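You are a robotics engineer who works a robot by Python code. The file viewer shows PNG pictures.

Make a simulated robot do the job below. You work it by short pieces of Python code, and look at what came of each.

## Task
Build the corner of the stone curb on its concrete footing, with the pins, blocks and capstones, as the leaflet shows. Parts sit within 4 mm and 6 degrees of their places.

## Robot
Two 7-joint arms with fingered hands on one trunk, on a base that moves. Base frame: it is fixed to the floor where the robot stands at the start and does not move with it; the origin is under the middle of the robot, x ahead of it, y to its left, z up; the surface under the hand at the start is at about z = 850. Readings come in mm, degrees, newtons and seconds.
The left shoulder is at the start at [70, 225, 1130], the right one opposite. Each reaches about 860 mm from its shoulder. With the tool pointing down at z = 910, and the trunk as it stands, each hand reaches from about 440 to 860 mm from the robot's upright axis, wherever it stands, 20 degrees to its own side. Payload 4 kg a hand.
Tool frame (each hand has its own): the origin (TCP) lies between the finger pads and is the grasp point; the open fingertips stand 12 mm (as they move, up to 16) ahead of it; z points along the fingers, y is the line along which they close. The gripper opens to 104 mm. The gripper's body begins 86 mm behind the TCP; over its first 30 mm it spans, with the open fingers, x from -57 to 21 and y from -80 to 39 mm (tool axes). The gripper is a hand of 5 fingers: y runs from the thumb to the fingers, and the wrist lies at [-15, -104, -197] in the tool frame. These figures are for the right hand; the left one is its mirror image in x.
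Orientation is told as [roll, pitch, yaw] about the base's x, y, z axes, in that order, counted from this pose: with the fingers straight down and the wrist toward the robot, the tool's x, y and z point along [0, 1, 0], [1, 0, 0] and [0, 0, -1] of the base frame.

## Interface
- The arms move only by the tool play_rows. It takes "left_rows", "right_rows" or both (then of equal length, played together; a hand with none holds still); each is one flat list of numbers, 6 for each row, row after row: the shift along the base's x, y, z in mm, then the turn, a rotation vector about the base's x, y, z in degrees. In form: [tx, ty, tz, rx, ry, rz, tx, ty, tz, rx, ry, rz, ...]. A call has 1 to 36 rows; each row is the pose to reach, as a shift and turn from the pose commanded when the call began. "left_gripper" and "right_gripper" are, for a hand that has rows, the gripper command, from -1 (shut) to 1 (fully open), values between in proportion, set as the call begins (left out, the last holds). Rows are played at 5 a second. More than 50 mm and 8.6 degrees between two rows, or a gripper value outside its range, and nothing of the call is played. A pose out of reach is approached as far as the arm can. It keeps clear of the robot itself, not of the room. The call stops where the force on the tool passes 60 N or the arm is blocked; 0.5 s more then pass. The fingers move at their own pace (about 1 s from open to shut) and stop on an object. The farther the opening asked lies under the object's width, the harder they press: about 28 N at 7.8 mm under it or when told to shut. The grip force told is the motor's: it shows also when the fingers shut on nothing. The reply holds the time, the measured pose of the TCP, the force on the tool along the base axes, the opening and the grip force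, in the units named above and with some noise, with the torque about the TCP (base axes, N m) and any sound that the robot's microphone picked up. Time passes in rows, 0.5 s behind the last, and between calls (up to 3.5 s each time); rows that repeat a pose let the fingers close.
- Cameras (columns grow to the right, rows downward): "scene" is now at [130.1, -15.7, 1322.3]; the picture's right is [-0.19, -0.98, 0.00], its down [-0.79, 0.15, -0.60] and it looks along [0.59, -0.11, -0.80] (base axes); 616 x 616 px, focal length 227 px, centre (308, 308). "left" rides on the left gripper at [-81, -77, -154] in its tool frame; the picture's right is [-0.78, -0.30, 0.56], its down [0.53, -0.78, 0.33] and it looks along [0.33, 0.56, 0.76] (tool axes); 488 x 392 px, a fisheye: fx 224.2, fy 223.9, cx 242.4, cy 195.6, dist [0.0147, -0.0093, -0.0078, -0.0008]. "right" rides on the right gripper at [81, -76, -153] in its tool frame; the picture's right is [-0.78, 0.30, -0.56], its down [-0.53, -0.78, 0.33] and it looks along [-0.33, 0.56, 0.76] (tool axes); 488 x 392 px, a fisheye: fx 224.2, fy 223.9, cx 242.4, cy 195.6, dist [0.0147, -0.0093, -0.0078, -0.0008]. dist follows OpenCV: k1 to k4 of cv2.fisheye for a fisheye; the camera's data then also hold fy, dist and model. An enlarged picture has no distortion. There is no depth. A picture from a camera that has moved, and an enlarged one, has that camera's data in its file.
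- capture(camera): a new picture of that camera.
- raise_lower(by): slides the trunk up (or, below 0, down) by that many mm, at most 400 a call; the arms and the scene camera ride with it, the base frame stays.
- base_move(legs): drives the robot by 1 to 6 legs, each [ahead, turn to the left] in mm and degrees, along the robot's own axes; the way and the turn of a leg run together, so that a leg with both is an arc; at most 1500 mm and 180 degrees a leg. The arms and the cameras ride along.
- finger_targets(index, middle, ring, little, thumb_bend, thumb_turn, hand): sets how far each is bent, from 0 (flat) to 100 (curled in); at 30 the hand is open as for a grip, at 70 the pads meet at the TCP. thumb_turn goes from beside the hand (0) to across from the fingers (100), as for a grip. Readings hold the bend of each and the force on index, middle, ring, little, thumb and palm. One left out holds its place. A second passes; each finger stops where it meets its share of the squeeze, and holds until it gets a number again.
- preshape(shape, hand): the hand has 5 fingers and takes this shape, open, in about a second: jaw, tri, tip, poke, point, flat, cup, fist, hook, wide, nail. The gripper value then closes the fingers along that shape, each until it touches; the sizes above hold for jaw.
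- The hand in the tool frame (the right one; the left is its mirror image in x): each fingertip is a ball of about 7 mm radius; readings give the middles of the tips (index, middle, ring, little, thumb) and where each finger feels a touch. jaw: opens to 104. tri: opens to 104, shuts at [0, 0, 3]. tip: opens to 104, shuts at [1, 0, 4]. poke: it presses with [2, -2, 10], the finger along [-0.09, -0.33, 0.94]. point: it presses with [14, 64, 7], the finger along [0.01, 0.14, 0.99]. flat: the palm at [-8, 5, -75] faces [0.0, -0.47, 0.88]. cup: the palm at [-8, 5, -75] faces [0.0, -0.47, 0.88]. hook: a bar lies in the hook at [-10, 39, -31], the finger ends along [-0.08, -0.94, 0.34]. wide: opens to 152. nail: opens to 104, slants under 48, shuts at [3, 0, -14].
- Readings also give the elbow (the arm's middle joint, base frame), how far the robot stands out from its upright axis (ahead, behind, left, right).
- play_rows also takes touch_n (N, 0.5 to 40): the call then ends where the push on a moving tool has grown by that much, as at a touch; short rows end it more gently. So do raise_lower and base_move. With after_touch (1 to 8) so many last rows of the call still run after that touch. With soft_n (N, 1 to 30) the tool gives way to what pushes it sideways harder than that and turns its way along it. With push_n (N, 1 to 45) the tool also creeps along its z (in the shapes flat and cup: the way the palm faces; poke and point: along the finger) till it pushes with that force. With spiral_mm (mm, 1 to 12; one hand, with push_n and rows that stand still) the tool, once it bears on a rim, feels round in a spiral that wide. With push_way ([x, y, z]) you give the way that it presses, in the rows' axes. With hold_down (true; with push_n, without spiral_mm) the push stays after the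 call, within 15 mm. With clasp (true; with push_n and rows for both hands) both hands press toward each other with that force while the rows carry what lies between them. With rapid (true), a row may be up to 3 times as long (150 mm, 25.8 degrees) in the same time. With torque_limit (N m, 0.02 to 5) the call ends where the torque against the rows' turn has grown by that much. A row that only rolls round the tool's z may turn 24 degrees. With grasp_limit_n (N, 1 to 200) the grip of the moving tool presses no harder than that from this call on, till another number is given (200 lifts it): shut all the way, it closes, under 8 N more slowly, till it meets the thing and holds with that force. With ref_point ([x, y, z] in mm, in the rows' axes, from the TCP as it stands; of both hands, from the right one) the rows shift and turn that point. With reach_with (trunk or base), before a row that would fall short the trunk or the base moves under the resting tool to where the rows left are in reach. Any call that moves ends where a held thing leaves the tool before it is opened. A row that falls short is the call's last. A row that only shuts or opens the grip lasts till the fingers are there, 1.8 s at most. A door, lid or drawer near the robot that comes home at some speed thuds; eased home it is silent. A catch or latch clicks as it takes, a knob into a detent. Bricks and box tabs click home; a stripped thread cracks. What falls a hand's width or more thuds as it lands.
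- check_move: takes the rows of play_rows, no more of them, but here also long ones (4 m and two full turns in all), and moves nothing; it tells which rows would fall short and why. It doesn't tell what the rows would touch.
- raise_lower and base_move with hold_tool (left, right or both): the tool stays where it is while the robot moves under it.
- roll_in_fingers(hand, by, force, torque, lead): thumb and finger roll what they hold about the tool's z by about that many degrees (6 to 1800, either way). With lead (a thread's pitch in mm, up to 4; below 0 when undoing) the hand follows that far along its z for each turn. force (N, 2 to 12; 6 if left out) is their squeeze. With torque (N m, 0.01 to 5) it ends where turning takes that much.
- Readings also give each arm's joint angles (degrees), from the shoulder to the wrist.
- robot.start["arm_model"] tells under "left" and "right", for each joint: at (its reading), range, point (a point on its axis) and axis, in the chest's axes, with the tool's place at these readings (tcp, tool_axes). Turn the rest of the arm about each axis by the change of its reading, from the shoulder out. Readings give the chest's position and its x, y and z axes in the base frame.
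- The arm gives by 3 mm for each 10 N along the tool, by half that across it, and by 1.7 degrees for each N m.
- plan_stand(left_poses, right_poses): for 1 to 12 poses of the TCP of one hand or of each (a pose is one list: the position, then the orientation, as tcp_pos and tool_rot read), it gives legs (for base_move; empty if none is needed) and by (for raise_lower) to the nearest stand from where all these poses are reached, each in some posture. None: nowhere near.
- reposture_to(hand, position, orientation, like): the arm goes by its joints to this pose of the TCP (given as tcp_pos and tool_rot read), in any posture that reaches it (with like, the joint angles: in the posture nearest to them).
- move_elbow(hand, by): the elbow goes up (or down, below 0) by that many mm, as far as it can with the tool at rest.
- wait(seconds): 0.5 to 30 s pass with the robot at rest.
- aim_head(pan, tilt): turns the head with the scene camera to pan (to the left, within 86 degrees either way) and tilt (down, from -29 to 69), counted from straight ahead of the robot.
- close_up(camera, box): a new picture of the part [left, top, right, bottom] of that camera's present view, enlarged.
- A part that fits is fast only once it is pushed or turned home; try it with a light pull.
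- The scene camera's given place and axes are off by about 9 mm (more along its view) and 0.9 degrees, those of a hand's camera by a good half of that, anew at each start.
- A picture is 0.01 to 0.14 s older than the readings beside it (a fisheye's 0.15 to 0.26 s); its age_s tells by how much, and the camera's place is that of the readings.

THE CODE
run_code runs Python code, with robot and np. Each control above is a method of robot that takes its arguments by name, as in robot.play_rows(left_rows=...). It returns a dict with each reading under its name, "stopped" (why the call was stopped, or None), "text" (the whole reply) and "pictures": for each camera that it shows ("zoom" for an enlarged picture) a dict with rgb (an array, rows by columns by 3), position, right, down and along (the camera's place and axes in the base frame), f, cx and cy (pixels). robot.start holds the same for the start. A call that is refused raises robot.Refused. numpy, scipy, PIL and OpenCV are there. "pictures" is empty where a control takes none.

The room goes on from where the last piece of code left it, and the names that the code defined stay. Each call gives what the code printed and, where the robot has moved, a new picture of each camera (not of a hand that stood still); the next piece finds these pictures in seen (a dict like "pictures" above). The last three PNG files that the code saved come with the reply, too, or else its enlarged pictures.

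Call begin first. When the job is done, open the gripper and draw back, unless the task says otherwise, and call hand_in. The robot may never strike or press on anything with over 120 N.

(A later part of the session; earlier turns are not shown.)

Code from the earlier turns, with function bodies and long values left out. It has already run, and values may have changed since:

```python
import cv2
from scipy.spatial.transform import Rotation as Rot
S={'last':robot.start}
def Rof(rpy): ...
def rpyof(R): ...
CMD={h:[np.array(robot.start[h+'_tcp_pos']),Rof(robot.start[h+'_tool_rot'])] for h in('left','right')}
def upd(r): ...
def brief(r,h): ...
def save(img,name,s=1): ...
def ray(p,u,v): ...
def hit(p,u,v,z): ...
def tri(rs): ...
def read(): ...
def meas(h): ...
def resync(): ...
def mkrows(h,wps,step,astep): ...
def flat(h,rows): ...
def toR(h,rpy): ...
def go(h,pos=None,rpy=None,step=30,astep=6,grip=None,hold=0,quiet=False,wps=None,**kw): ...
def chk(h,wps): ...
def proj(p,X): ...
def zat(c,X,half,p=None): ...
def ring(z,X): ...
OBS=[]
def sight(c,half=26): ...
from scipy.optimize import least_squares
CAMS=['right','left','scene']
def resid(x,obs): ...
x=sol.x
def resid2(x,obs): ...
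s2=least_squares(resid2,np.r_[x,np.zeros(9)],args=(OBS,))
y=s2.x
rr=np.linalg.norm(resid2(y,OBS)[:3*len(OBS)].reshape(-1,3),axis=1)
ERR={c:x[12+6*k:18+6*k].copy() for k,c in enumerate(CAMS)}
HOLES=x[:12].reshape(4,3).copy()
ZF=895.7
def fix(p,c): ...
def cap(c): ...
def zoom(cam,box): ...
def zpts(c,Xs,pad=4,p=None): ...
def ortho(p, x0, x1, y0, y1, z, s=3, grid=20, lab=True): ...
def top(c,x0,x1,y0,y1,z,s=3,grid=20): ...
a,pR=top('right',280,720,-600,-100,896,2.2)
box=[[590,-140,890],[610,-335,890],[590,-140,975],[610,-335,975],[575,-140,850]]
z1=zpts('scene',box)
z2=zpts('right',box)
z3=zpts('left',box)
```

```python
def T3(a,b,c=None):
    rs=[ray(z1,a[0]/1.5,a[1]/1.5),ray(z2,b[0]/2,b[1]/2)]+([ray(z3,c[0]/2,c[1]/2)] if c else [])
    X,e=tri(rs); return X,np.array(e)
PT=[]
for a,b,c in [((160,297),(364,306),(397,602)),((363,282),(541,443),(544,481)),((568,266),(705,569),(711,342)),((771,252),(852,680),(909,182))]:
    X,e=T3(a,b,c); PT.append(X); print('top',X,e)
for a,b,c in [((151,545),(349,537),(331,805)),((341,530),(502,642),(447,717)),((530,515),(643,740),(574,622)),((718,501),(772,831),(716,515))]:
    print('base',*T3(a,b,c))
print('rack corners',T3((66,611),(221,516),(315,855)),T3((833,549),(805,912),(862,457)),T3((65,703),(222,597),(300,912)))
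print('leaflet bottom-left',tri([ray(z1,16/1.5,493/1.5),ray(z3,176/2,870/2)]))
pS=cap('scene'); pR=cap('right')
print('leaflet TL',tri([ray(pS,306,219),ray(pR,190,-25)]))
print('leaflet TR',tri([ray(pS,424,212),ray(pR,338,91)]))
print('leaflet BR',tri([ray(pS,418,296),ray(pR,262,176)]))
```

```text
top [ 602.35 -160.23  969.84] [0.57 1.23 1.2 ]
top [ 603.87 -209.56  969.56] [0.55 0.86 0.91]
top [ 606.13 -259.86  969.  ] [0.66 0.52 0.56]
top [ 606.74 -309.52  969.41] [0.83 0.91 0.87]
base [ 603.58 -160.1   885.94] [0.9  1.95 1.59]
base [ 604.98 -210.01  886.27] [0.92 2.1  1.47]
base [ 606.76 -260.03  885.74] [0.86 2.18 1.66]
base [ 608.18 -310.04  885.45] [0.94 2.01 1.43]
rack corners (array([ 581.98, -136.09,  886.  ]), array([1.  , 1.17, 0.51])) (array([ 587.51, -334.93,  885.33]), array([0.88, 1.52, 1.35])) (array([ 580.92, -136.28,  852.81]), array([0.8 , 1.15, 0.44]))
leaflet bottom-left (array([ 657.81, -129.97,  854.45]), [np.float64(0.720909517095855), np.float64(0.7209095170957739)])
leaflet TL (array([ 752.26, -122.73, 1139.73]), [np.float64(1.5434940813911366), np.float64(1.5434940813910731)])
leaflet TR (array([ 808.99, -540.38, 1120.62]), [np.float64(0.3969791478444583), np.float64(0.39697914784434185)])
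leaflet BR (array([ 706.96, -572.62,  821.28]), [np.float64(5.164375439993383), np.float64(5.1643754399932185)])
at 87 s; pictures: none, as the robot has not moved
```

```python
def hand(h):
    r=S['last']; print(' w',r[h+'_gripper_width'],'g',r[h+'_grasp_force'],'ff',r[h+'_finger forces'],'tips',r[h+'_fingertips'])
    for k in r:
        if k.startswith(h) and 'touch' in k: print(' ',k,r[k])
def grip(h,g,n=5,**kw):
    a={h+'_rows':[0.]*6*n,h+'_gripper':float(g),**kw}
    r=upd(robot.play_rows(**a)); brief(r,h); hand(h); return r
go('right',[500,-250,1060],[0,0,0])
upd(robot.preshape(shape='tri',hand='right')); hand('right')
for g in(-0.2,-0.75,-1,-0.2):
    grip('right',g)
```

```text
right t 89.1 stop None pos [498.8, -250.5, 1060.3] rot [0.2, 0.0, 0.0] F [0.3, -0.3, 0.7] T [-0.01, -0.02, 0.0] w 103.8 g 0.1
 w 102.4 g 0.1 ff [0.0, 0.1, 0.0, 0.0, 0.0, 0.1] tips [[8.1, 58.2, 3.0], [-8.8, 58.5, 3.0], [-25.7, -7.5, -52.8], [-35.9, -8.4, -56.6], [0.0, -59.9, 2.2]]
right t 92.4 stop None pos [499.3, -250.1, 1060.0] rot [0.2, 0.0, 0.0] F [-0.3, 0.1, -0.8] T [0.05, -0.03, -0.02] w 42.1 g 0.0
 w 42.1 g 0.0 ff [0.0, 0.0, 0.0, 0.0, 0.0, 0.1] tips [[8.9, 26.7, 3.4], [-9.2, 27.4, 3.4], [-25.2, -6.7, -54.6], [-35.3, -7.8, -61.7], [0.2, -28.2, 2.9]]
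right t 94.4 stop None pos [499.3, -250.1, 1060.0] rot [0.2, 0.0, 0.0] F [0.0, 0.3, -0.3] T [0.03, -0.01, 0.0] w 12.3 g 0.0
 w 12.3 g 0.0 ff [0.1, 0.0, 0.0, 0.0, 0.2, 0.1] tips [[9.2, 12.5, 4.4], [-8.9, 12.6, 4.3], [-25.2, -6.7, -54.6], [-37.3, -7.6, -62.1], [0.8, -13.7, 3.5]]
right t 96.3 stop None pos [499.3, -250.1, 1060.0] rot [0.2, 0.0, 0.0] F [0.2, -1.2, -0.3] T [0.02, 0.0, 0.03] w 0.1 g 27.8
 w 0.1 g 27.8 ff [0.1, 0.0, 0.1, 0.1, 0.0, 0.1] tips [[9.3, 6.3, 4.2], [-9.9, -1.7, 0.8], [-24.9, -6.8, -64.2], [-35.3, -7.3, -69.3], [0.8, 3.2, -0.2]]
right t 98.3 stop None pos [499.3, -250.1, 1060.0] rot [0.2, 0.0, 0.0] F [0.5, -0.4, 0.5] T [0.0, -0.02, 0.0] w 41.5 g 0.2
 w 41.5 g 0.2 ff [0.0, 0.1, 0.0, 0.1, 0.0, 0.0] tips [[8.3, 27.2, 4.6], [-8.1, 28.2, 3.9], [-24.6, -8.2, -55.2], [-35.4, -8.4, -61.9], [0.0, -29.6, 3.5]]
at 98 s; pictures: scene, right
```

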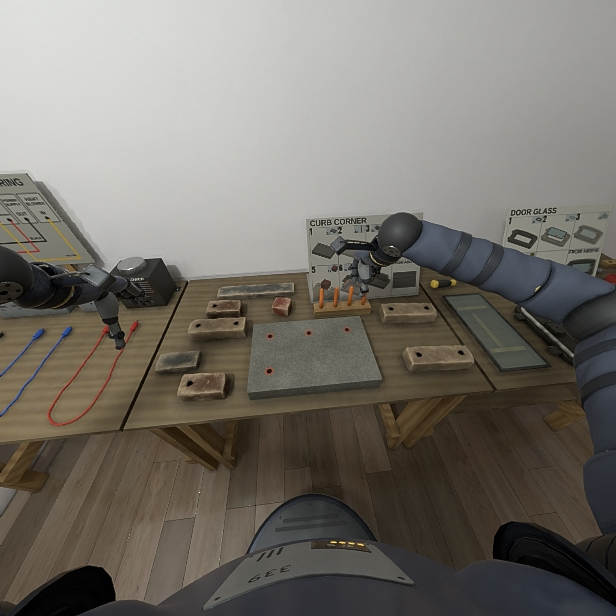

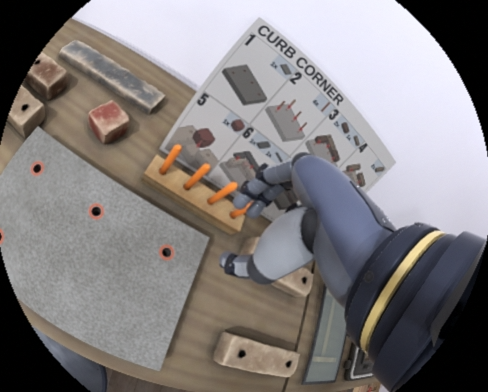

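```python
def settle(h,pos=None,rpy=None,n=2,tol=0.4,quiet=False):
    P=CMD[h][0].copy() if pos is None else np.array(pos,float); Q=toR(h,rpy)
    for i in range(n+1):
        read(); mp,mR=meas(h); CMD[h]=[mp,mR]
        e=np.linalg.norm(mp-P); a=np.degrees(Rot.from_matrix(mR@Q.T).magnitude())
        if (e<tol and a<0.3) or i==n: break
        go(h,P,Q,quiet=True,hold=1)
    CMD[h]=[P,Q]
    if not quiet: brief(S['last'],h)
def mark(p,pts,col=(0,255,0),im=None,r=3):
    im=np.ascontiguousarray(p['rgb']).copy() if im is None else im
    for u,v in proj(p,np.array(pts,float)): cv2.circle(im,(int(round(u)),int(round(v))),r,col,1,cv2.LINE_AA)
    return im
def tips(h):
    mp,mR=meas(h); return np.array([mp+mR@np.array(t) for t in S['last'][h+'_fingertips']])
def cube(c,d): return [np.array(c,float)+np.array([a,b,e])*d for a in(-1,1) for b in(-1,1) for e in(-1,1)]
go('right',[601,-160,1030],[0,0,0]); go('right',[601,-160,990],step=15); settle('right')
z1=zpts('right',cube([602,-160,960],30)); z2=zpts('scene',cube([602,-160,960],40)); 
save(mark(z1,list(tips('right'))+[PT[0]]),'a.png',1.5); save(mark(z2,list(tips('right'))+[PT[0]]),'b.png',1.3)
```

```text
right t 99.9 stop None pos [600.0, -158.6, 1030.1] rot [0.2, 0.0, 0.1] F [0.2, -0.4, -0.2] T [-0.01, -0.01, 0.02] w 41.5 g 0.0
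right t 100.9 stop None pos [601.0, -158.0, 988.7] rot [0.2, 0.0, 0.1] F [-0.3, -0.7, -0.7] T [0.03, -0.01, 0.02] w 41.5 g 0.1
right t 103.4 stop None pos [601.5, -159.8, 991.6] rot [-0.3, 0.1, 0.1] F [0.0, 0.5, 1.3] T [-0.03, 0.0, -0.04] w 41.5 g 0.0
at 103 s; pictures: scene, right, a.png, b.png
```

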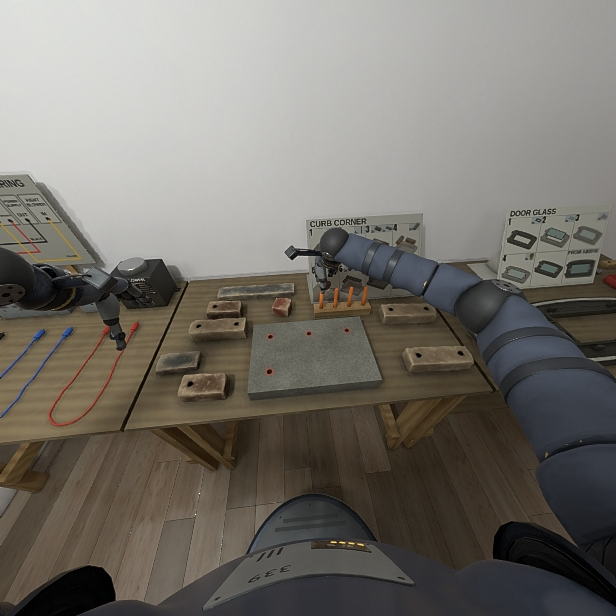

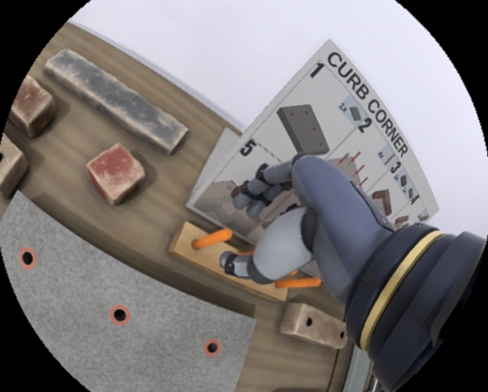

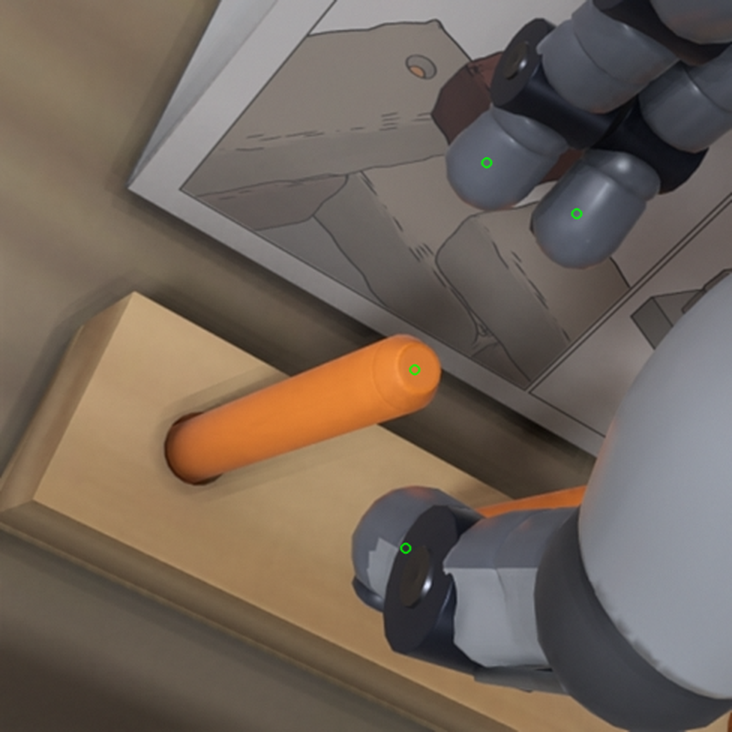

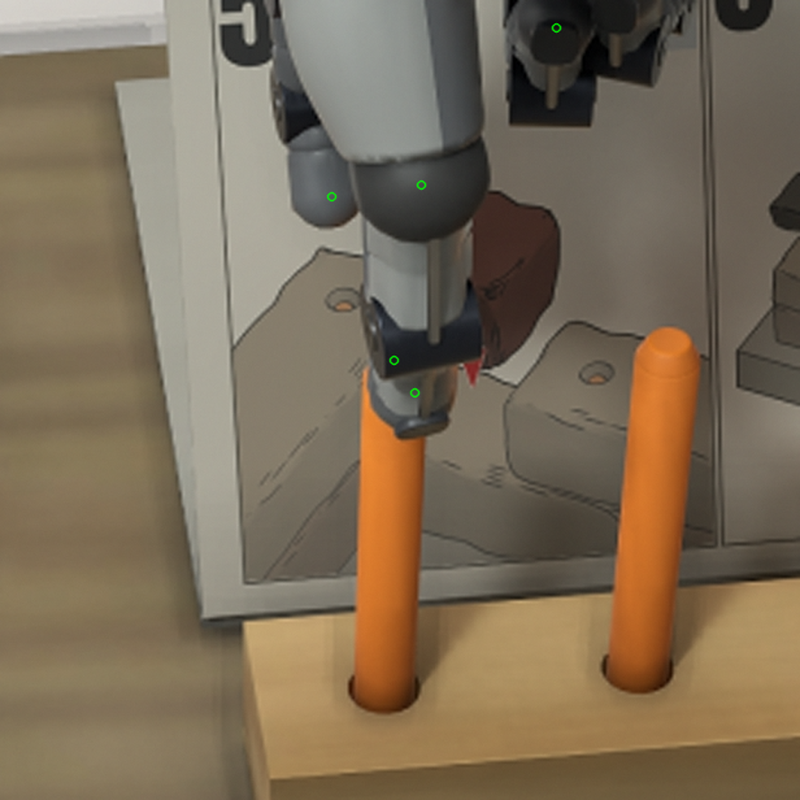

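```python
go('right',[601.5,-160,954],step=10,touch_n=5)
grip('right',-1,n=8,grasp_limit_n=15)
z1=zpts('right',cube([602,-160,930],35)); z2=zpts('scene',cube([602,-160,940],45)); 
save(mark(z1,list(tips('right'))+[PT[0]]),'a.png',1.5); save(mark(z2,list(tips('right'))+[PT[0]]),'b.png',1.3)
```

```text
right t 105.3 stop None pos [601.6, -160.7, 955.2] rot [-0.3, 0.1, 0.1] F [1.0, 0.6, 0.2] T [0.0, -0.01, 0.0] w 41.5 g 0.1
right t 108.6 stop None pos [601.9, -160.6, 955.2] rot [-0.3, 0.0, 0.1] F [0.8, -1.0, -0.3] T [-0.02, -0.03, 0.03] w 3.4 g 14.6
 w 3.4 g 14.6 ff [3.9, 10.1, 0.0, 0.0, 11.7, 0.0] tips [[9.0, 4.3, 2.9], [-8.9, 7.9, 4.3], [-25.3, -5.2, -64.9], [-36.1, -6.1, -69.6], [1.3, -11.0, 2.8]]
  right_touch [[3.8, 3.3, 2.8], [-6.3, 3.8, 7.1], None, None, [-1.1, -6.3, 1.8]]
at 109 s; pictures: scene, right, a.png, b.png
```

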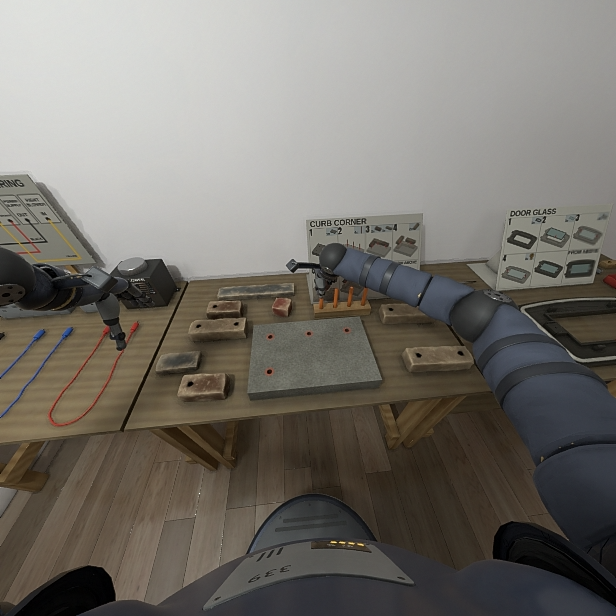

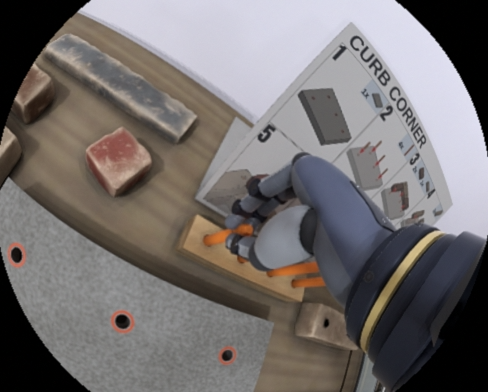

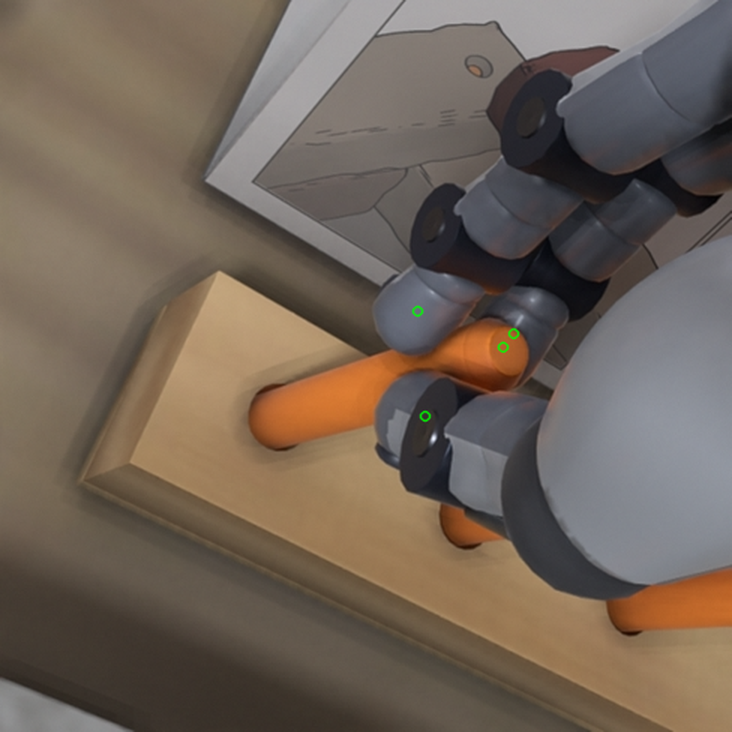

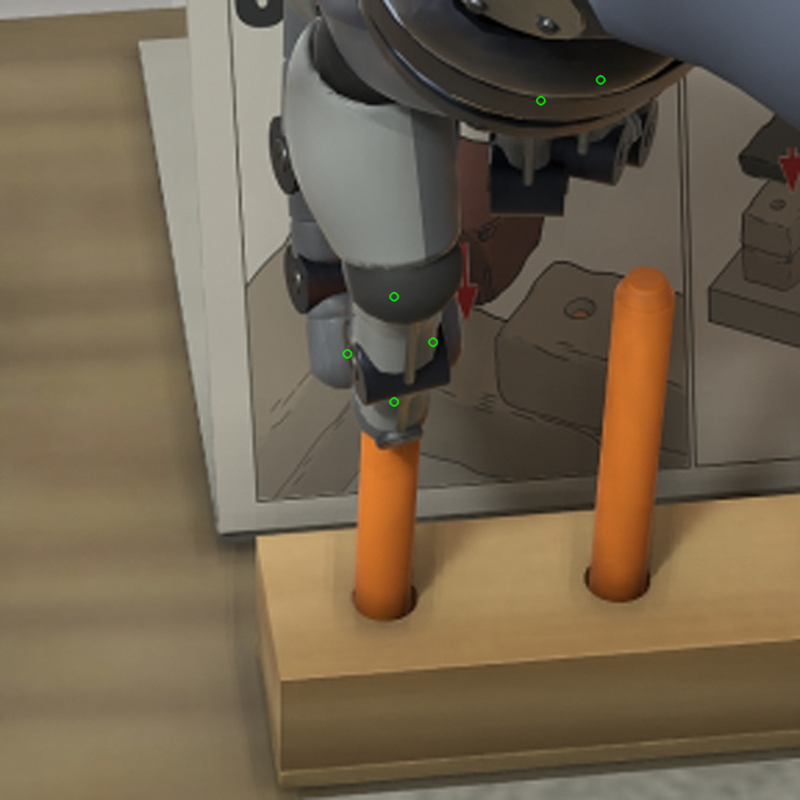

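```python
go('right',CMD['right'][0]+[0,0,45],step=8); go('right',CMD['right'][0]+[0,0,30],step=15); hand('right')
go('right',[480,10.5,1015],step=20); read(); hand('right')
c=[480,10.5,945]
z1=zpts('right',cube(c,45)); z2=zpts('scene',cube(c,55)); z3=zpts('left',cube(c,55))
ax=[[480,10.5,zz] for zz in (895.7,915,935,955,975,995)]
save(mark(z1,ax),'a.png',1.5); save(mark(z2,ax),'b.png',1.3); save(mark(z3,ax),'c.png',1.5)
```

```text
right t 110.3 stop None pos [601.2, -159.0, 1000.5] rot [-0.3, 0.1, 0.2] F [-0.6, 0.0, -1.6] T [0.0, 0.02, 0.01] w 1.6 g 12.5
right t 111.2 stop None pos [603.2, -160.5, 1029.6] rot [-0.3, 0.0, 0.2] F [-0.9, 0.5, -0.7] T [-0.02, 0.0, -0.01] w 1.9 g 12.7
 w 1.9 g 12.7 ff [8.6, 14.7, 0.1, 0.1, 11.4, 0.0] tips [[8.4, 3.5, 2.7], [-6.7, 7.6, 5.1], [-24.2, -4.9, -66.0], [-37.4, -5.6, -71.1], [-0.2, -11.3, 3.2]]
  right_touch [[4.2, 3.2, 2.3], [-5.7, 5.3, 3.9], None, None, [-0.8, -5.7, 2.3]]
right t 114.0 stop None pos [479.6, 10.5, 1015.5] rot [-0.3, 0.0, 0.1] F [0.5, 0.5, 0.0] T [-0.01, 0.01, 0.0] w 3.7 g 14.8
 w 3.7 g 14.6 ff [12.3, 15.8, 0.0, 0.0, 11.3, 0.0] tips [[7.5, 7.5, 2.8], [-10.0, 7.3, 4.0], [-24.2, -4.9, -66.0], [-37.4, -5.6, -71.1], [4.5, -6.6, 1.8]]
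  right_touch [[3.4, 4.5, 3.5], [-6.5, 6.1, 3.2], None, None, [2.3, -0.9, 2.6]]
at 114 s; pictures: scene, right, a.png, b.png, c.png
```

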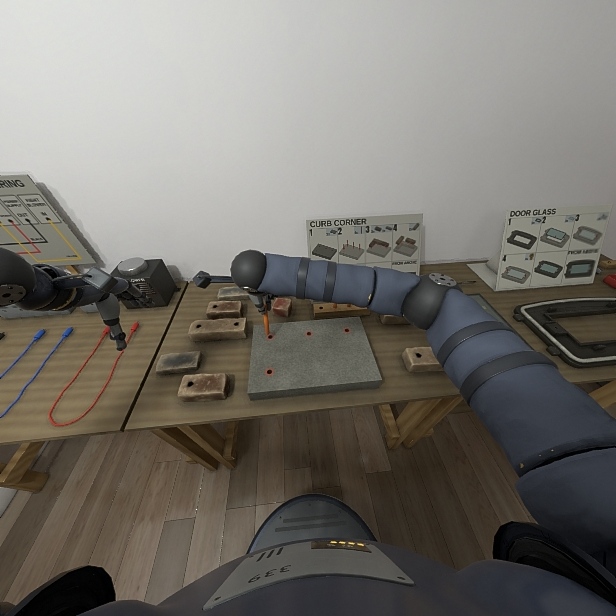

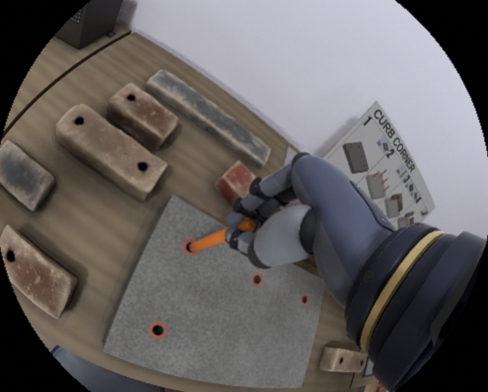

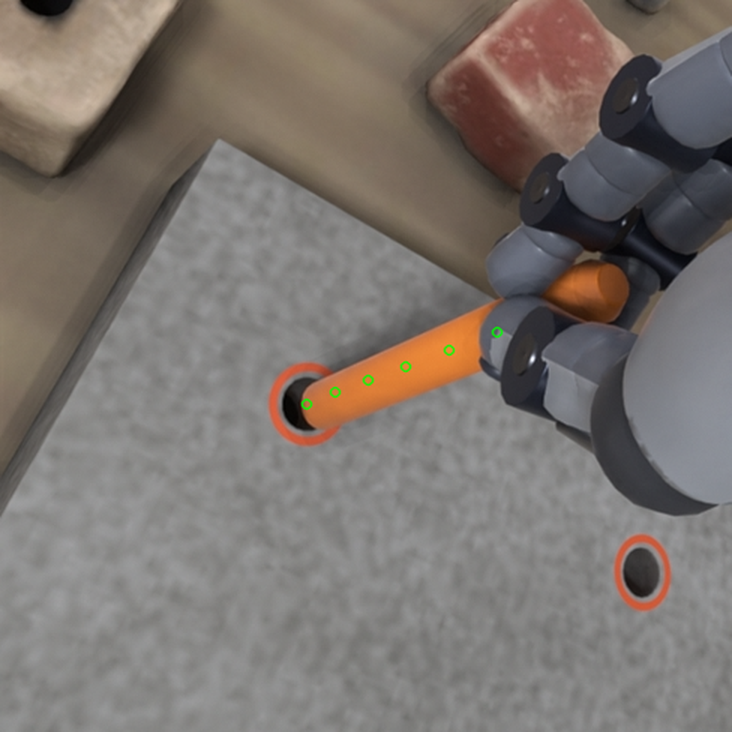

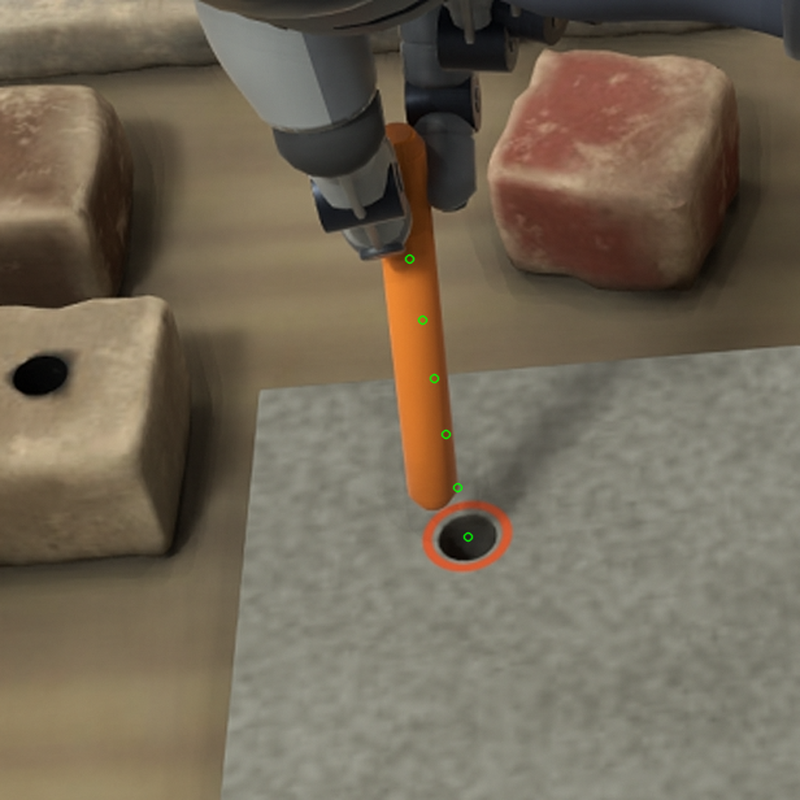

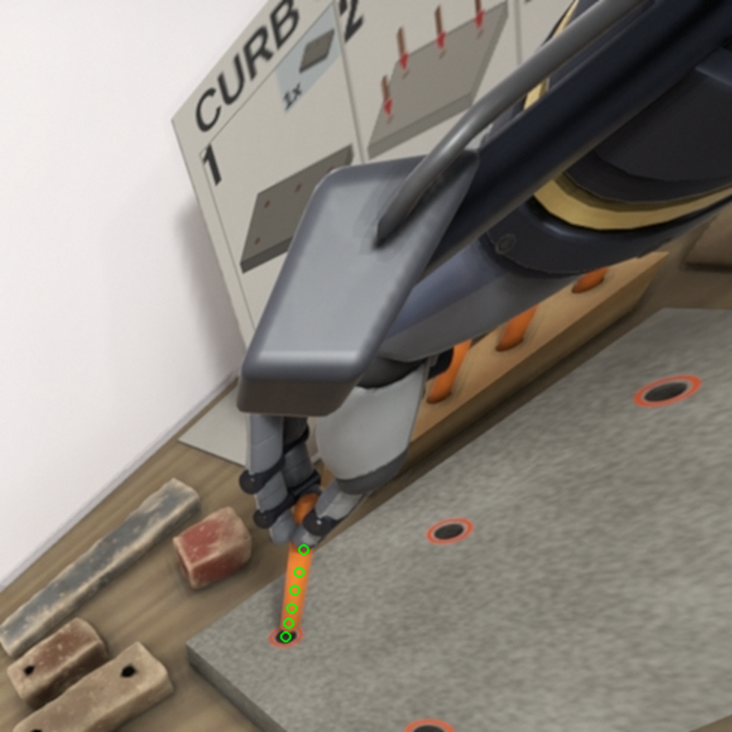

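```python
def omask(z):
    hsv=cv2.cvtColor(np.ascontiguousarray(z['rgb']),cv2.COLOR_RGB2HSV).astype(int)
    return ((hsv[...,0]>=9)&(hsv[...,0]<=17)&(hsv[...,1]>150)&(hsv[...,2]>70)).astype(np.uint8)
def pinplane(z,A,B,wmm=16):
    # centre plane of an orange rod near the segment A-B
    from scipy.ndimage import map_coordinates
    m=cv2.GaussianBlur(omask(z).astype(np.float32),(0,0),1.0); ds=[];ws=[]
    a,b=proj(z,[A,B]); t=(b-a)/np.linalg.norm(b-a); n=np.array([-t[1],t[0]])
    for s in np.linspace(0,1,30):
        X=A+(B-A)*s; c=proj(z,X)[0]; dist=np.linalg.norm(X-z['position'])
        o,d0=ray(z,*c); _,d1=ray(z,*(c+n)); mmpp=np.linalg.norm(d1-d0)*dist
        k=np.arange(-wmm/mmpp,wmm/mmpp,0.25); pts=c+k[:,None]*n
        v=map_coordinates(m,[pts[:,1],pts[:,0]],order=1)>0.5
        idx=np.flatnonzero(np.diff(np.r_[0,v.astype(int),0])); 
        if len(idx)<2: continue
        runs=idx.reshape(-1,2); r=runs[np.argmax(runs[:,1]-runs[:,0])]
        da=ray(z,*pts[r[0]])[1]; db=ray(z,*pts[r[1]-1])[1]; w=np.linalg.norm(da-db)*dist
        if 10<w<13.5: ds.append((da+db)/2); ws.append(w)
    ds=np.array(ds)
    for it in range(2):
        nn=np.linalg.svd(ds)[2][-1]; e=np.abs(ds@nn); ds=ds[e<=max(2.0*e.std()+e.mean(),1e-5)]
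    return z['position'],nn,len(ds),np.median(ws)
def pinaxis(zs,A,B,z0=None):
    A=np.array(A,float);B=np.array(B,float)
    pl=[pinplane(z,A,B) for z in zs]; print('   n,w',[(p[2],round(p[3],1)) for p in pl])
    N=np.array([p[1] for p in pl]); b=np.array([p[1]@p[0] for p in pl])
    def at(zz): return np.r_[np.linalg.lstsq(N[:,:2],b-N[:,2]*zz,rcond=None)[0],zz]
    return at,np.linalg.svd(N[:,:2])[1]
at,sv=pinaxis([z1,z2],[478,14,925],[479,12,985]); print(sv,at(915),at(1015))
at,sv=pinaxis([z1,z2,z3],[478,14,925],[479,12,985]); print(sv,at(915),at(1015))
print(tri([ray(z1,320/1.5,410/1.5),ray(z2,432/1.3,497/1.3)]))
print(tri([ray(z1,605/1.5,290/1.5),ray(z2,400/1.3,133/1.3)]))
```

```text
n,w [(29, np.float64(10.9)), (28, np.float64(11.3))]
[1.28 0.59] [471.89  15.3  915.  ] [ 481.74    9.46 1015.  ]
   n,w [(29, np.float64(10.9)), (28, np.float64(11.3)), (26, np.float64(11.6))]
[1.59 0.67] [472.13  15.33 915.  ] [ 483.01    9.65 1015.  ]
(array([471.56,  14.75, 922.66]), [np.float64(0.44607883139451965), np.float64(0.44607883139449805)])
(array([ 482.96,    8.21, 1028.92]), [np.float64(1.2595938307684824), np.float64(1.2595938307684014)])
at 114 s; pictures: none, as the robot has not moved
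```

```python
def align(u,v=np.array([0,0,-1.])):
    u=u/np.linalg.norm(u); ax=np.cross(u,v); s=np.linalg.norm(ax)
    return Rot.from_rotvec(ax/s*np.arctan2(s,u@v)).as_matrix() if s>1e-9 else np.eye(3)
def pin_fix(at,hole,zt,ztip,h='right'):
    mp,mR=meas(h); tip=at(ztip); u=at(ztip)-at(ztip+100); Rc=align(u)
    print('   tip',tip,'tilt',np.degrees(np.arccos(-u[2]/np.linalg.norm(u))).round(1),'off',tip[:2]-hole[:2])
    CMD[h]=[mp,mR]
    P=np.r_[hole[:2],zt]+Rc@(mp-tip); go(h,P,Rc@mR,step=8,astep=3,hold=1)
def pin_look(hole,ztip,cams=('right','scene')):
    read(); hand('right'); c=np.r_[hole[:2],ztip+30]
    zs=[zpts(k,cube(c,45)) for k in cams]
    at,sv=pinaxis(zs,np.r_[hole[:2],ztip+12],np.r_[hole[:2],ztip+70])
    print('   axis',at(ztip),at(ztip+100),sv)
    ax=[np.r_[hole[:2],zz] for zz in (ZF,ztip,ztip+30,ztip+60)]
    ims=[cv2.resize(mark(z,ax),(616,616)) for z in zs]; save(np.hstack(ims),'a.png')
    return at
at,sv=pinaxis([z1,z2],[478,14,925],[479,12,985])
pin_fix(at,HOLES[0],904,918)
at=pin_look(HOLES[0],904)
```

```text
n,w [(29, np.float64(10.9)), (28, np.float64(11.3))]
   tip [472.19  15.12 918.  ] tilt 6.5 off [-7.87  4.59]
right t 115.4 stop None pos [478.1, 11.6, 1002.0] rot [-3.3, -5.5, 0.2] F [-0.4, -0.1, -0.1] T [-0.01, 0.0, 0.02] w 3.7 g 15.0
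 w 3.7 g 15.1 ff [12.2, 15.7, 0.0, 0.0, 11.3, 0.1] tips [[7.5, 7.5, 2.8], [-10.0, 7.3, 4.0], [-24.2, -4.9, -66.0], [-37.4, -5.6, -71.1], [4.5, -6.6, 1.8]]
  right_touch [[3.9, 5.3, 3.4], [-6.5, 6.0, 3.7], None, None, [1.4, -2.4, 2.4]]
   n,w [(22, np.float64(10.8)), (28, np.float64(11.2))]
   axis [481.31  11.18 904.  ] [ 481.43   10.79 1004.  ] [1.26 0.64]
at 116 s; pictures: scene, right, a.png
```

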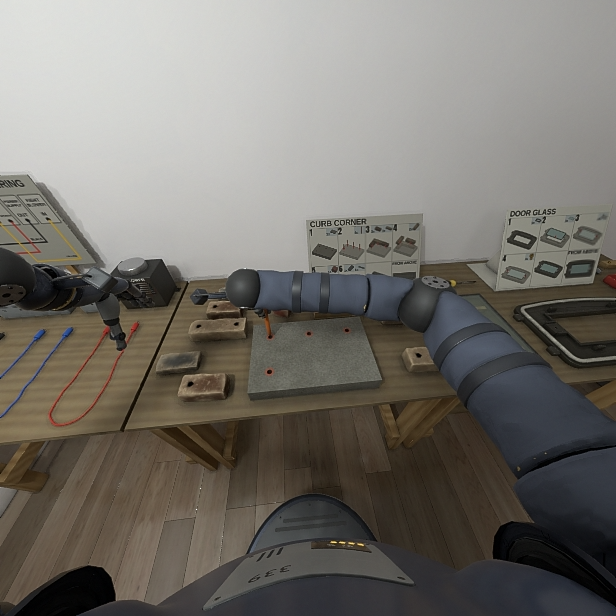

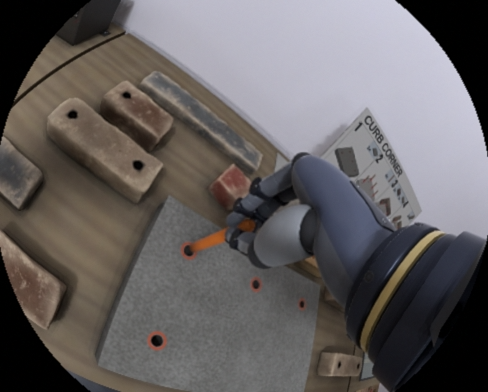

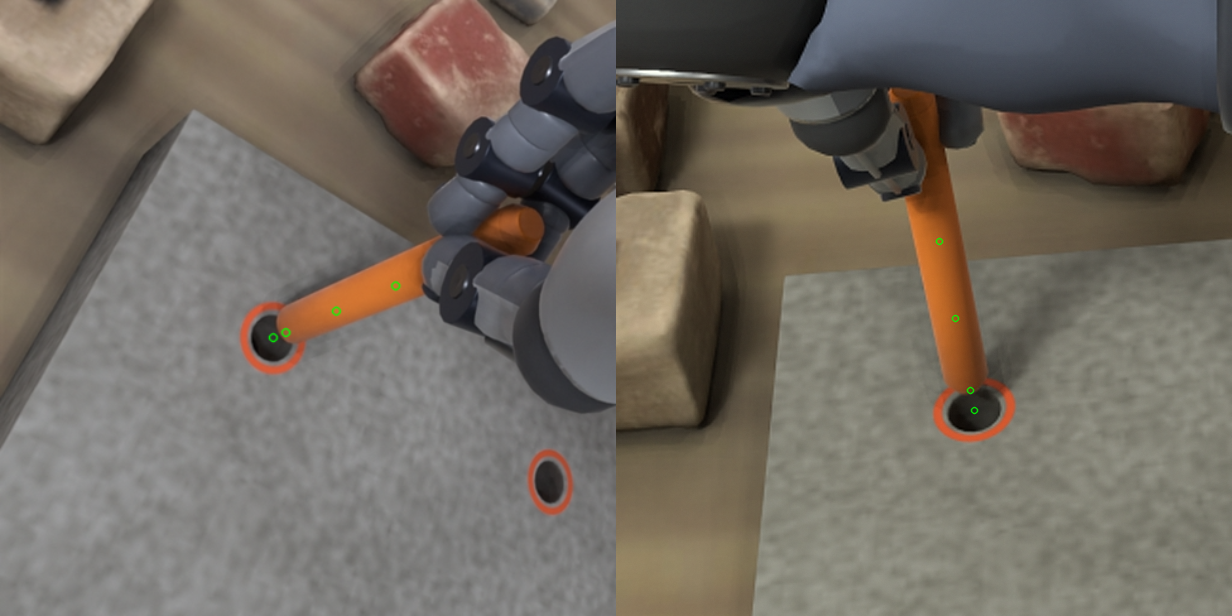

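```python
P=CMD['right'][0]+[-1.2,-0.7,-3]; go('right',P,step=4)
r=go('right',P+[0,0,-55],step=3,touch_n=4); hand('right')
at=pin_look(HOLES[0],890)
```

```text
right t 116.5 stop None pos [478.4, 10.2, 998.7] rot [-3.5, -5.4, 0.3] F [-0.6, 0.2, 0.7] T [-0.04, 0.04, 0.01] w 3.7 g 14.7
  resync err 23.4 0.2
right t 119.7 stop stopped in row 14 (right hand): the force on the tool changed by as much as was asked; the commanded pose now lies on the row's line, as far along as the tool got pos [478.2, 11.0, 967.2] rot [-3.5, -5.4, 0.2] F [-0.6, 0.1, -0.4] T [0.0, 0.0, -0.03] w 3.9 g 14.5
 w 3.9 g 14.5 ff [12.3, 16.6, 0.1, 0.0, 12.2, 0.0] tips [[7.5, 7.5, 2.8], [-10.0, 7.3, 4.0], [-24.2, -4.9, -66.0], [-37.4, -5.6, -71.1], [4.5, -6.6, 1.8]]
  right_touch [[4.2, 5.2, 3.2], [-6.5, 5.4, 3.7], None, None, [1.5, -1.3, 1.5]]
 w 3.9 g 15.5 ff [12.3, 16.5, 0.0, 0.1, 12.2, 0.0] tips [[7.5, 7.5, 2.8], [-10.0, 7.3, 4.0], [-24.2, -4.9, -66.0], [-37.4, -5.6, -71.1], [4.5, -6.6, 1.8]]
  right_touch [[4.9, 4.4, 2.8], [-6.6, 5.8, 3.5], None, None, [1.7, -1.4, 2.3]]
   n,w [(16, np.float64(11.0)), (20, np.float64(11.3))]
   axis [479.16  10.5  890.  ] [480.62  10.49 990.  ] [1.27 0.63]
at 120 s; pictures: scene, right, a.png
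```

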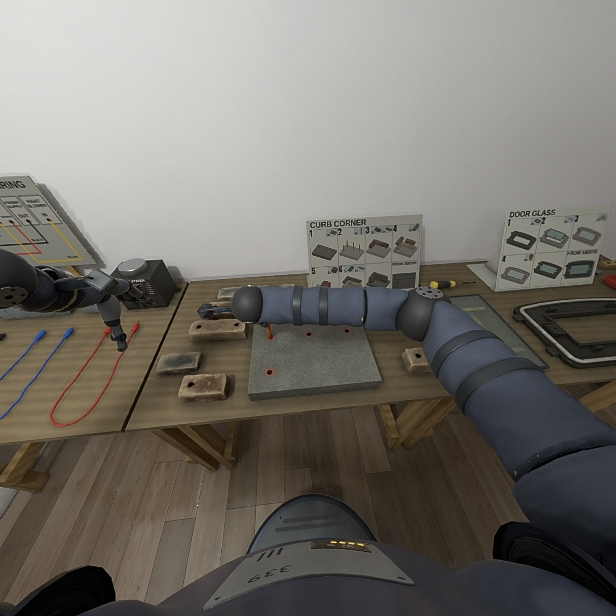

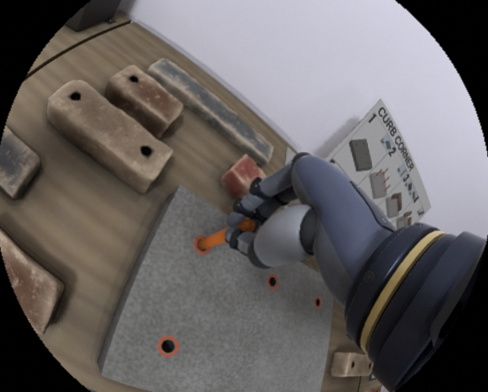

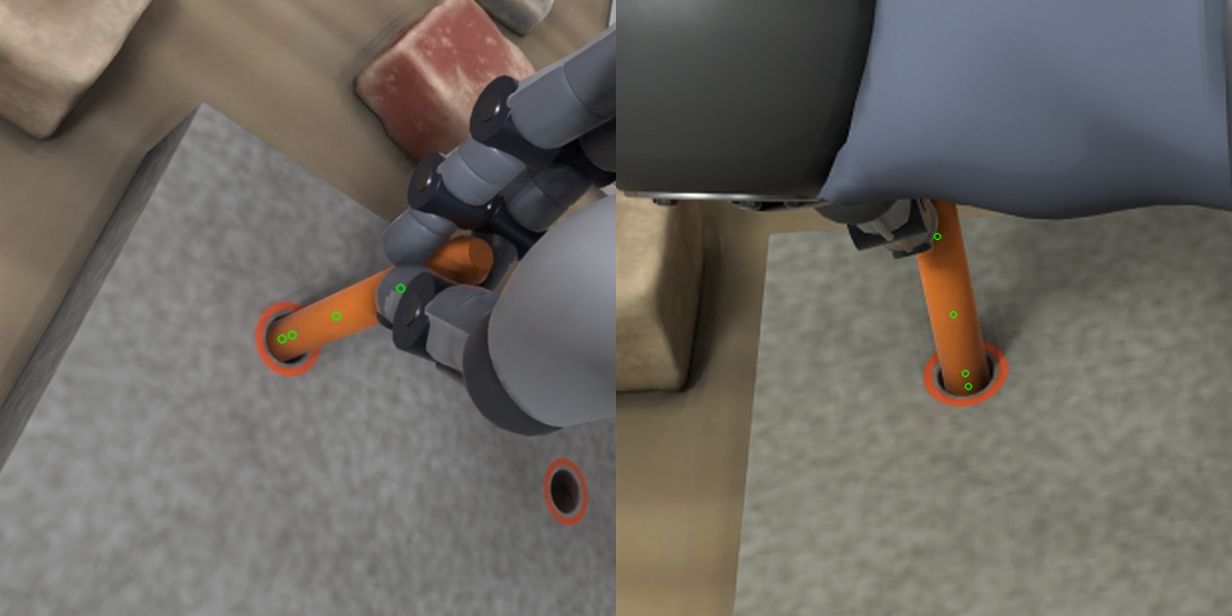

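```python
r=go('right',CMD['right'][0]+[0,0,-10],step=1.5,touch_n=9); hand('right')
r=read(); brief(r,'right')
```

```text
resync err 10.5 0.6
right t 122.0 stop stopped in row 7 (right hand): the force on the tool changed by as much as was asked; the commanded pose now lies on the row's line, as far along as the tool got pos [478.4, 12.6, 967.6] rot [-3.4, -6.0, 0.3] F [-0.1, 0.1, 1.8] T [0.04, 0.03, 0.0] w 4.1 g 15.1
 w 4.1 g 15.1 ff [12.3, 16.7, 0.1, 0.0, 12.6, 0.1] tips [[7.5, 7.5, 2.8], [-10.0, 7.3, 4.0], [-24.2, -4.9, -66.0], [-37.4, -5.6, -71.1], [4.0, -6.0, 2.1]]
  right_touch [[4.7, 4.5, 2.7], [-7.6, 4.9, 3.8], None, None, [2.1, -2.8, 2.2]]
right t 122.6 stop None pos [477.3, 11.3, 968.1] rot [-3.7, -5.6, -0.2] F [0.4, 0.5, 1.4] T [0.02, 0.0, 0.0] w 4.1 g 15.1
at 123 s; pictures: scene
```

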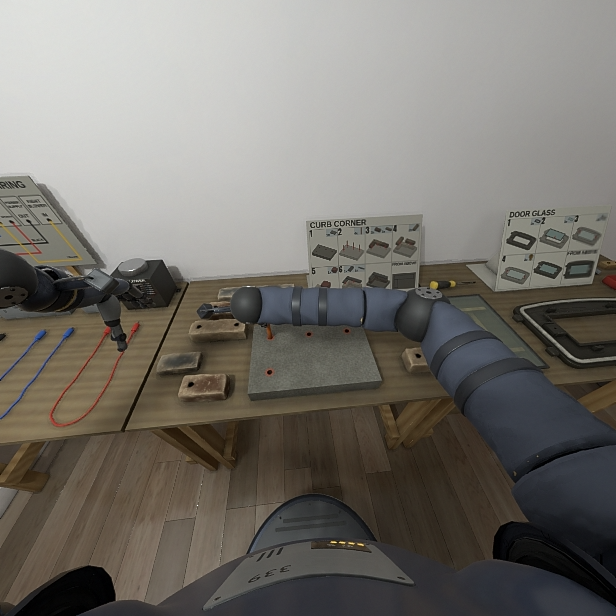

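```python
grip('right',-0.2,n=4)
go('right',CMD['right'][0]+[0,0,60],step=15)
go('right',[560,-210,1040],[0,0,0]); read()
def pin_meas(hole,cams=('right','scene','left')):
    c=np.r_[hole[:2],940]; zs=[zpts(k,cube(c,50)) for k in cams]
    at,sv=pinaxis(zs,np.r_[hole[:2],905],np.r_[hole[:2],970])
    print('   axis',at(ZF),at(980),sv)
    ax=[at(zz) for zz in (ZF,970,975,980,985)]
    save(np.hstack([cv2.resize(mark(z,ax,r=2),(616,616)) for z in zs]),'a.png'); return at
at=pin_meas(HOLES[0])
```

```text
right t 124.1 stop None pos [476.8, 11.2, 965.5] rot [-3.5, -5.7, 0.0] F [-1.0, -0.5, 0.0] T [0.03, -0.01, -0.01] w 42.1 g 0.0
 w 42.1 g 0.0 ff [0.1, 0.0, 0.0, 0.0, 0.1, 0.1] tips [[7.7, 28.1, 4.0], [-8.9, 27.7, 4.7], [-24.8, -7.2, -56.1], [-35.7, -9.0, -61.3], [0.3, -29.0, 2.6]]
  right_touch [[4.4, 4.2, 2.5], [-6.6, 5.7, 4.3], None, None, [1.7, -2.3, 2.2]]
right t 125.3 stop None pos [477.7, 11.4, 1026.6] rot [-3.5, -5.7, 0.0] F [-0.3, 0.3, 0.9] T [-0.01, -0.03, 0.0] w 42.1 g 0.0
right t 127.5 stop None pos [560.1, -211.7, 1038.7] rot [-0.4, 0.5, -0.3] F [1.0, 0.3, -0.1] T [0.0, -0.01, 0.0] w 42.1 g 0.0
   n,w [(28, np.float64(11.4)), (29, np.float64(11.3)), (27, np.float64(11.6))]
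   axis [480.22   9.66 895.7 ] [483.69  10.26 980.  ] [1.3  1.14]
at 128 s; pictures: scene, right, a.png
```

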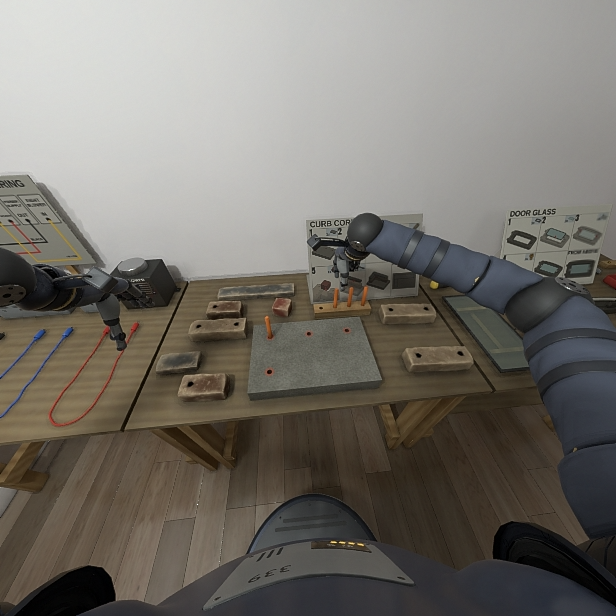

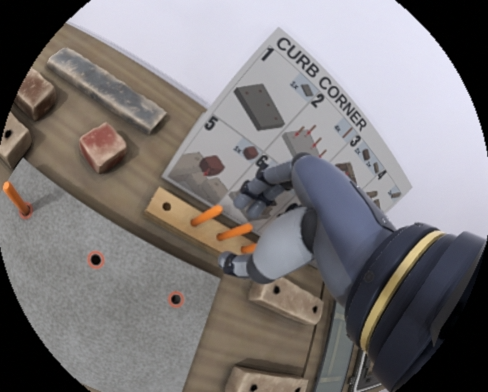

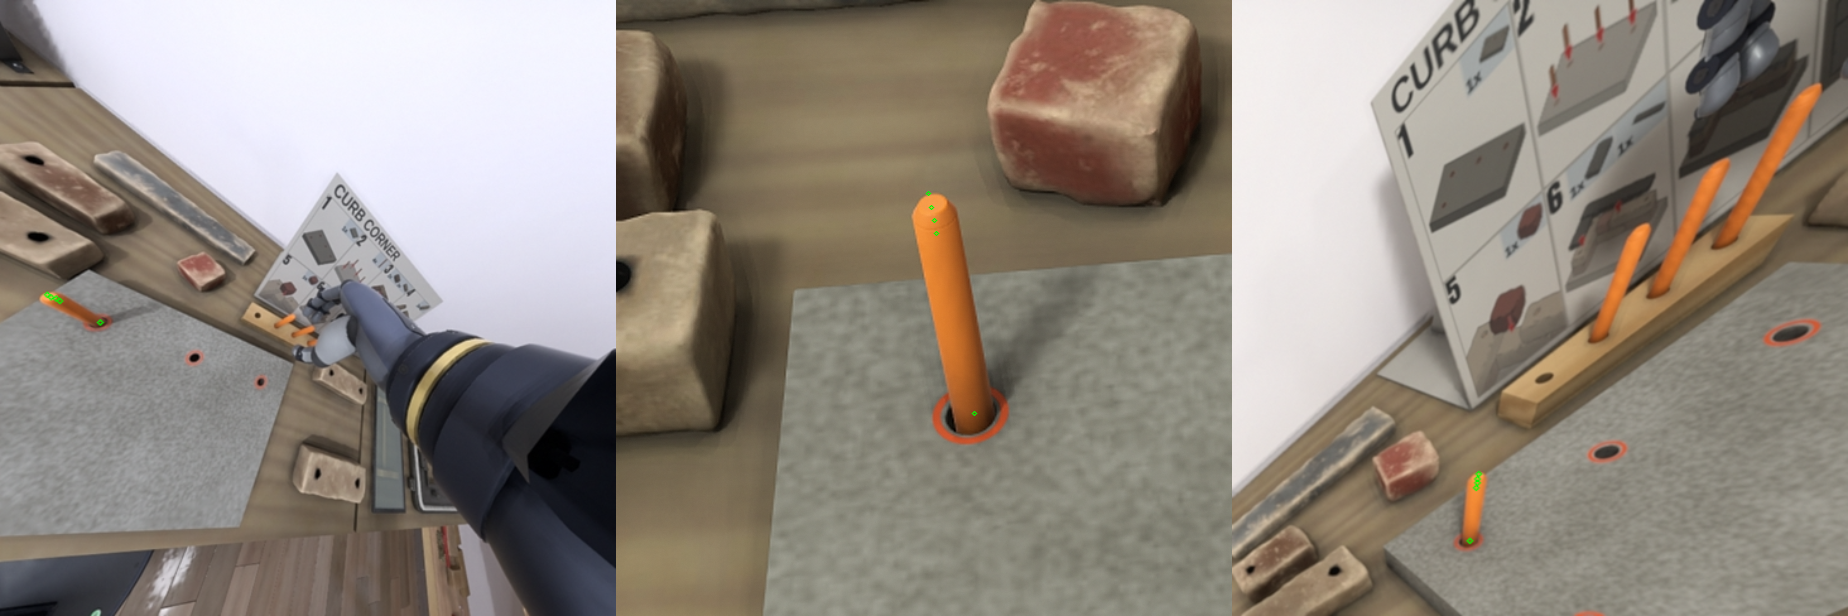

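```python
def fetch_pin(Pt,hole,f=8):
    go('right',[Pt[0]-0.5,Pt[1],1030],[0,0,0]); go('right',[Pt[0]-0.5,Pt[1],990],step=15); settle('right',n=1)
    r=go('right',[Pt[0]-0.5,Pt[1],954],step=10,touch_n=5)
    assert not r['stopped']
    grip('right',-1,n=10,grasp_limit_n=f)
    go('right',CMD['right'][0]+[0,0,45],step=8); go('right',[Pt[0],Pt[1],1040],step=15); hand('right')
    go('right',[hole[0]+50,hole[1]-50,1040] if hole[1]>-50 else [hole[0]+20,hole[1],1040],step=20)
    go('right',[hole[0],hole[1],1016],step=20)
    return pin_look(hole,918)
at=fetch_pin([604,-209.7],HOLES[3])
```

```text
right t 128.9 stop None pos [602.8, -211.9, 1028.6] rot [-0.4, 0.6, -0.3] F [-0.2, 0.7, 0.1] T [-0.01, -0.02, -0.02] w 42.1 g 0.0
right t 129.8 stop None pos [603.3, -212.0, 987.3] rot [-0.4, 0.5, -0.3] F [-0.6, -1.1, -0.4] T [0.01, -0.01, 0.01] w 42.1 g 0.0
right t 131.6 stop None pos [602.6, -210.5, 991.9] rot [0.1, 0.0, 0.2] F [0.3, -0.2, -0.3] T [-0.01, 0.02, -0.02] w 42.1 g 0.0
right t 133.5 stop None pos [603.9, -208.8, 954.7] rot [0.1, 0.0, 0.2] F [-0.1, -0.3, -0.2] T [0.0, 0.01, 0.0] w 42.1 g 0.1
right t 136.9 stop None pos [604.1, -208.6, 954.4] rot [0.1, 0.0, 0.2] F [-0.2, -0.4, -0.7] T [-0.01, 0.01, -0.01] w 3.3 g 8.5
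 w 3.3 g 8.5 ff [1.6, 6.2, 0.0, 0.0, 7.3, 0.0] tips [[8.4, 4.8, 2.8], [-8.2, 9.2, 4.3], [-25.0, -4.4, -65.5], [-36.5, -5.5, -70.2], [-0.1, -9.1, 2.0]]
  right_touch [[3.1, 3.5, 3.6], [-6.1, 6.1, 3.9], None, None, [-1.1, -4.0, 3.1]]
right t 138.6 stop None pos [604.2, -208.6, 999.1] rot [0.1, 0.0, 0.1] F [0.5, -0.2, -0.6] T [0.02, -0.01, -0.01] w 2.6 g 7.6
right t 139.5 stop None pos [604.3, -208.1, 1040.3] rot [0.1, 0.0, 0.1] F [-0.2, -0.5, -0.3] T [0.03, 0.0, -0.01] w 2.5 g 8.5
 w 2.5 g 8.5 ff [1.0, 7.3, 0.1, 0.0, 7.7, 0.0] tips [[7.7, 4.6, 4.0], [-8.2, 9.2, 4.3], [-25.4, -4.8, -66.2], [-37.8, -4.8, -69.8], [0.7, -8.4, 3.1]]
  right_touch [[4.0, 2.3, 2.6], [-7.0, 6.3, 3.9], None, None, [-1.8, -4.6, 3.8]]
right t 142.5 stop None pos [410.1, -42.1, 1041.9] rot [0.0, 0.0, 0.1] F [0.0, -0.1, 0.0] T [-0.02, -0.01, 0.03] w 1.7 g 5.4
right t 143.7 stop None pos [359.1, 8.9, 1017.2] rot [0.0, 0.0, 0.1] F [-0.3, 0.0, -0.3] T [-0.02, -0.04, -0.02] w 1.0 g 5.5
 w 0.8 g 5.9 ff [0.9, 6.1, 0.0, 0.0, 6.2, 0.0] tips [[7.8, 5.5, 3.5], [-8.1, 9.7, 3.6], [-24.9, -4.7, -65.7], [-37.8, -4.8, -69.8], [-0.2, -10.0, 4.4]]
  right_touch [[3.2, 2.7, 4.3], [-6.4, 6.0, 4.4], None, None, [-1.4, -5.1, 3.3]]
   n,w [(12, np.float64(10.5)), (26, np.float64(11.1))]
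   axis [365.07   4.45 918.  ] [ 361.29    6.21 1018.  ] [1.21 0.73]
at 144 s; pictures: scene, right, a.png
```

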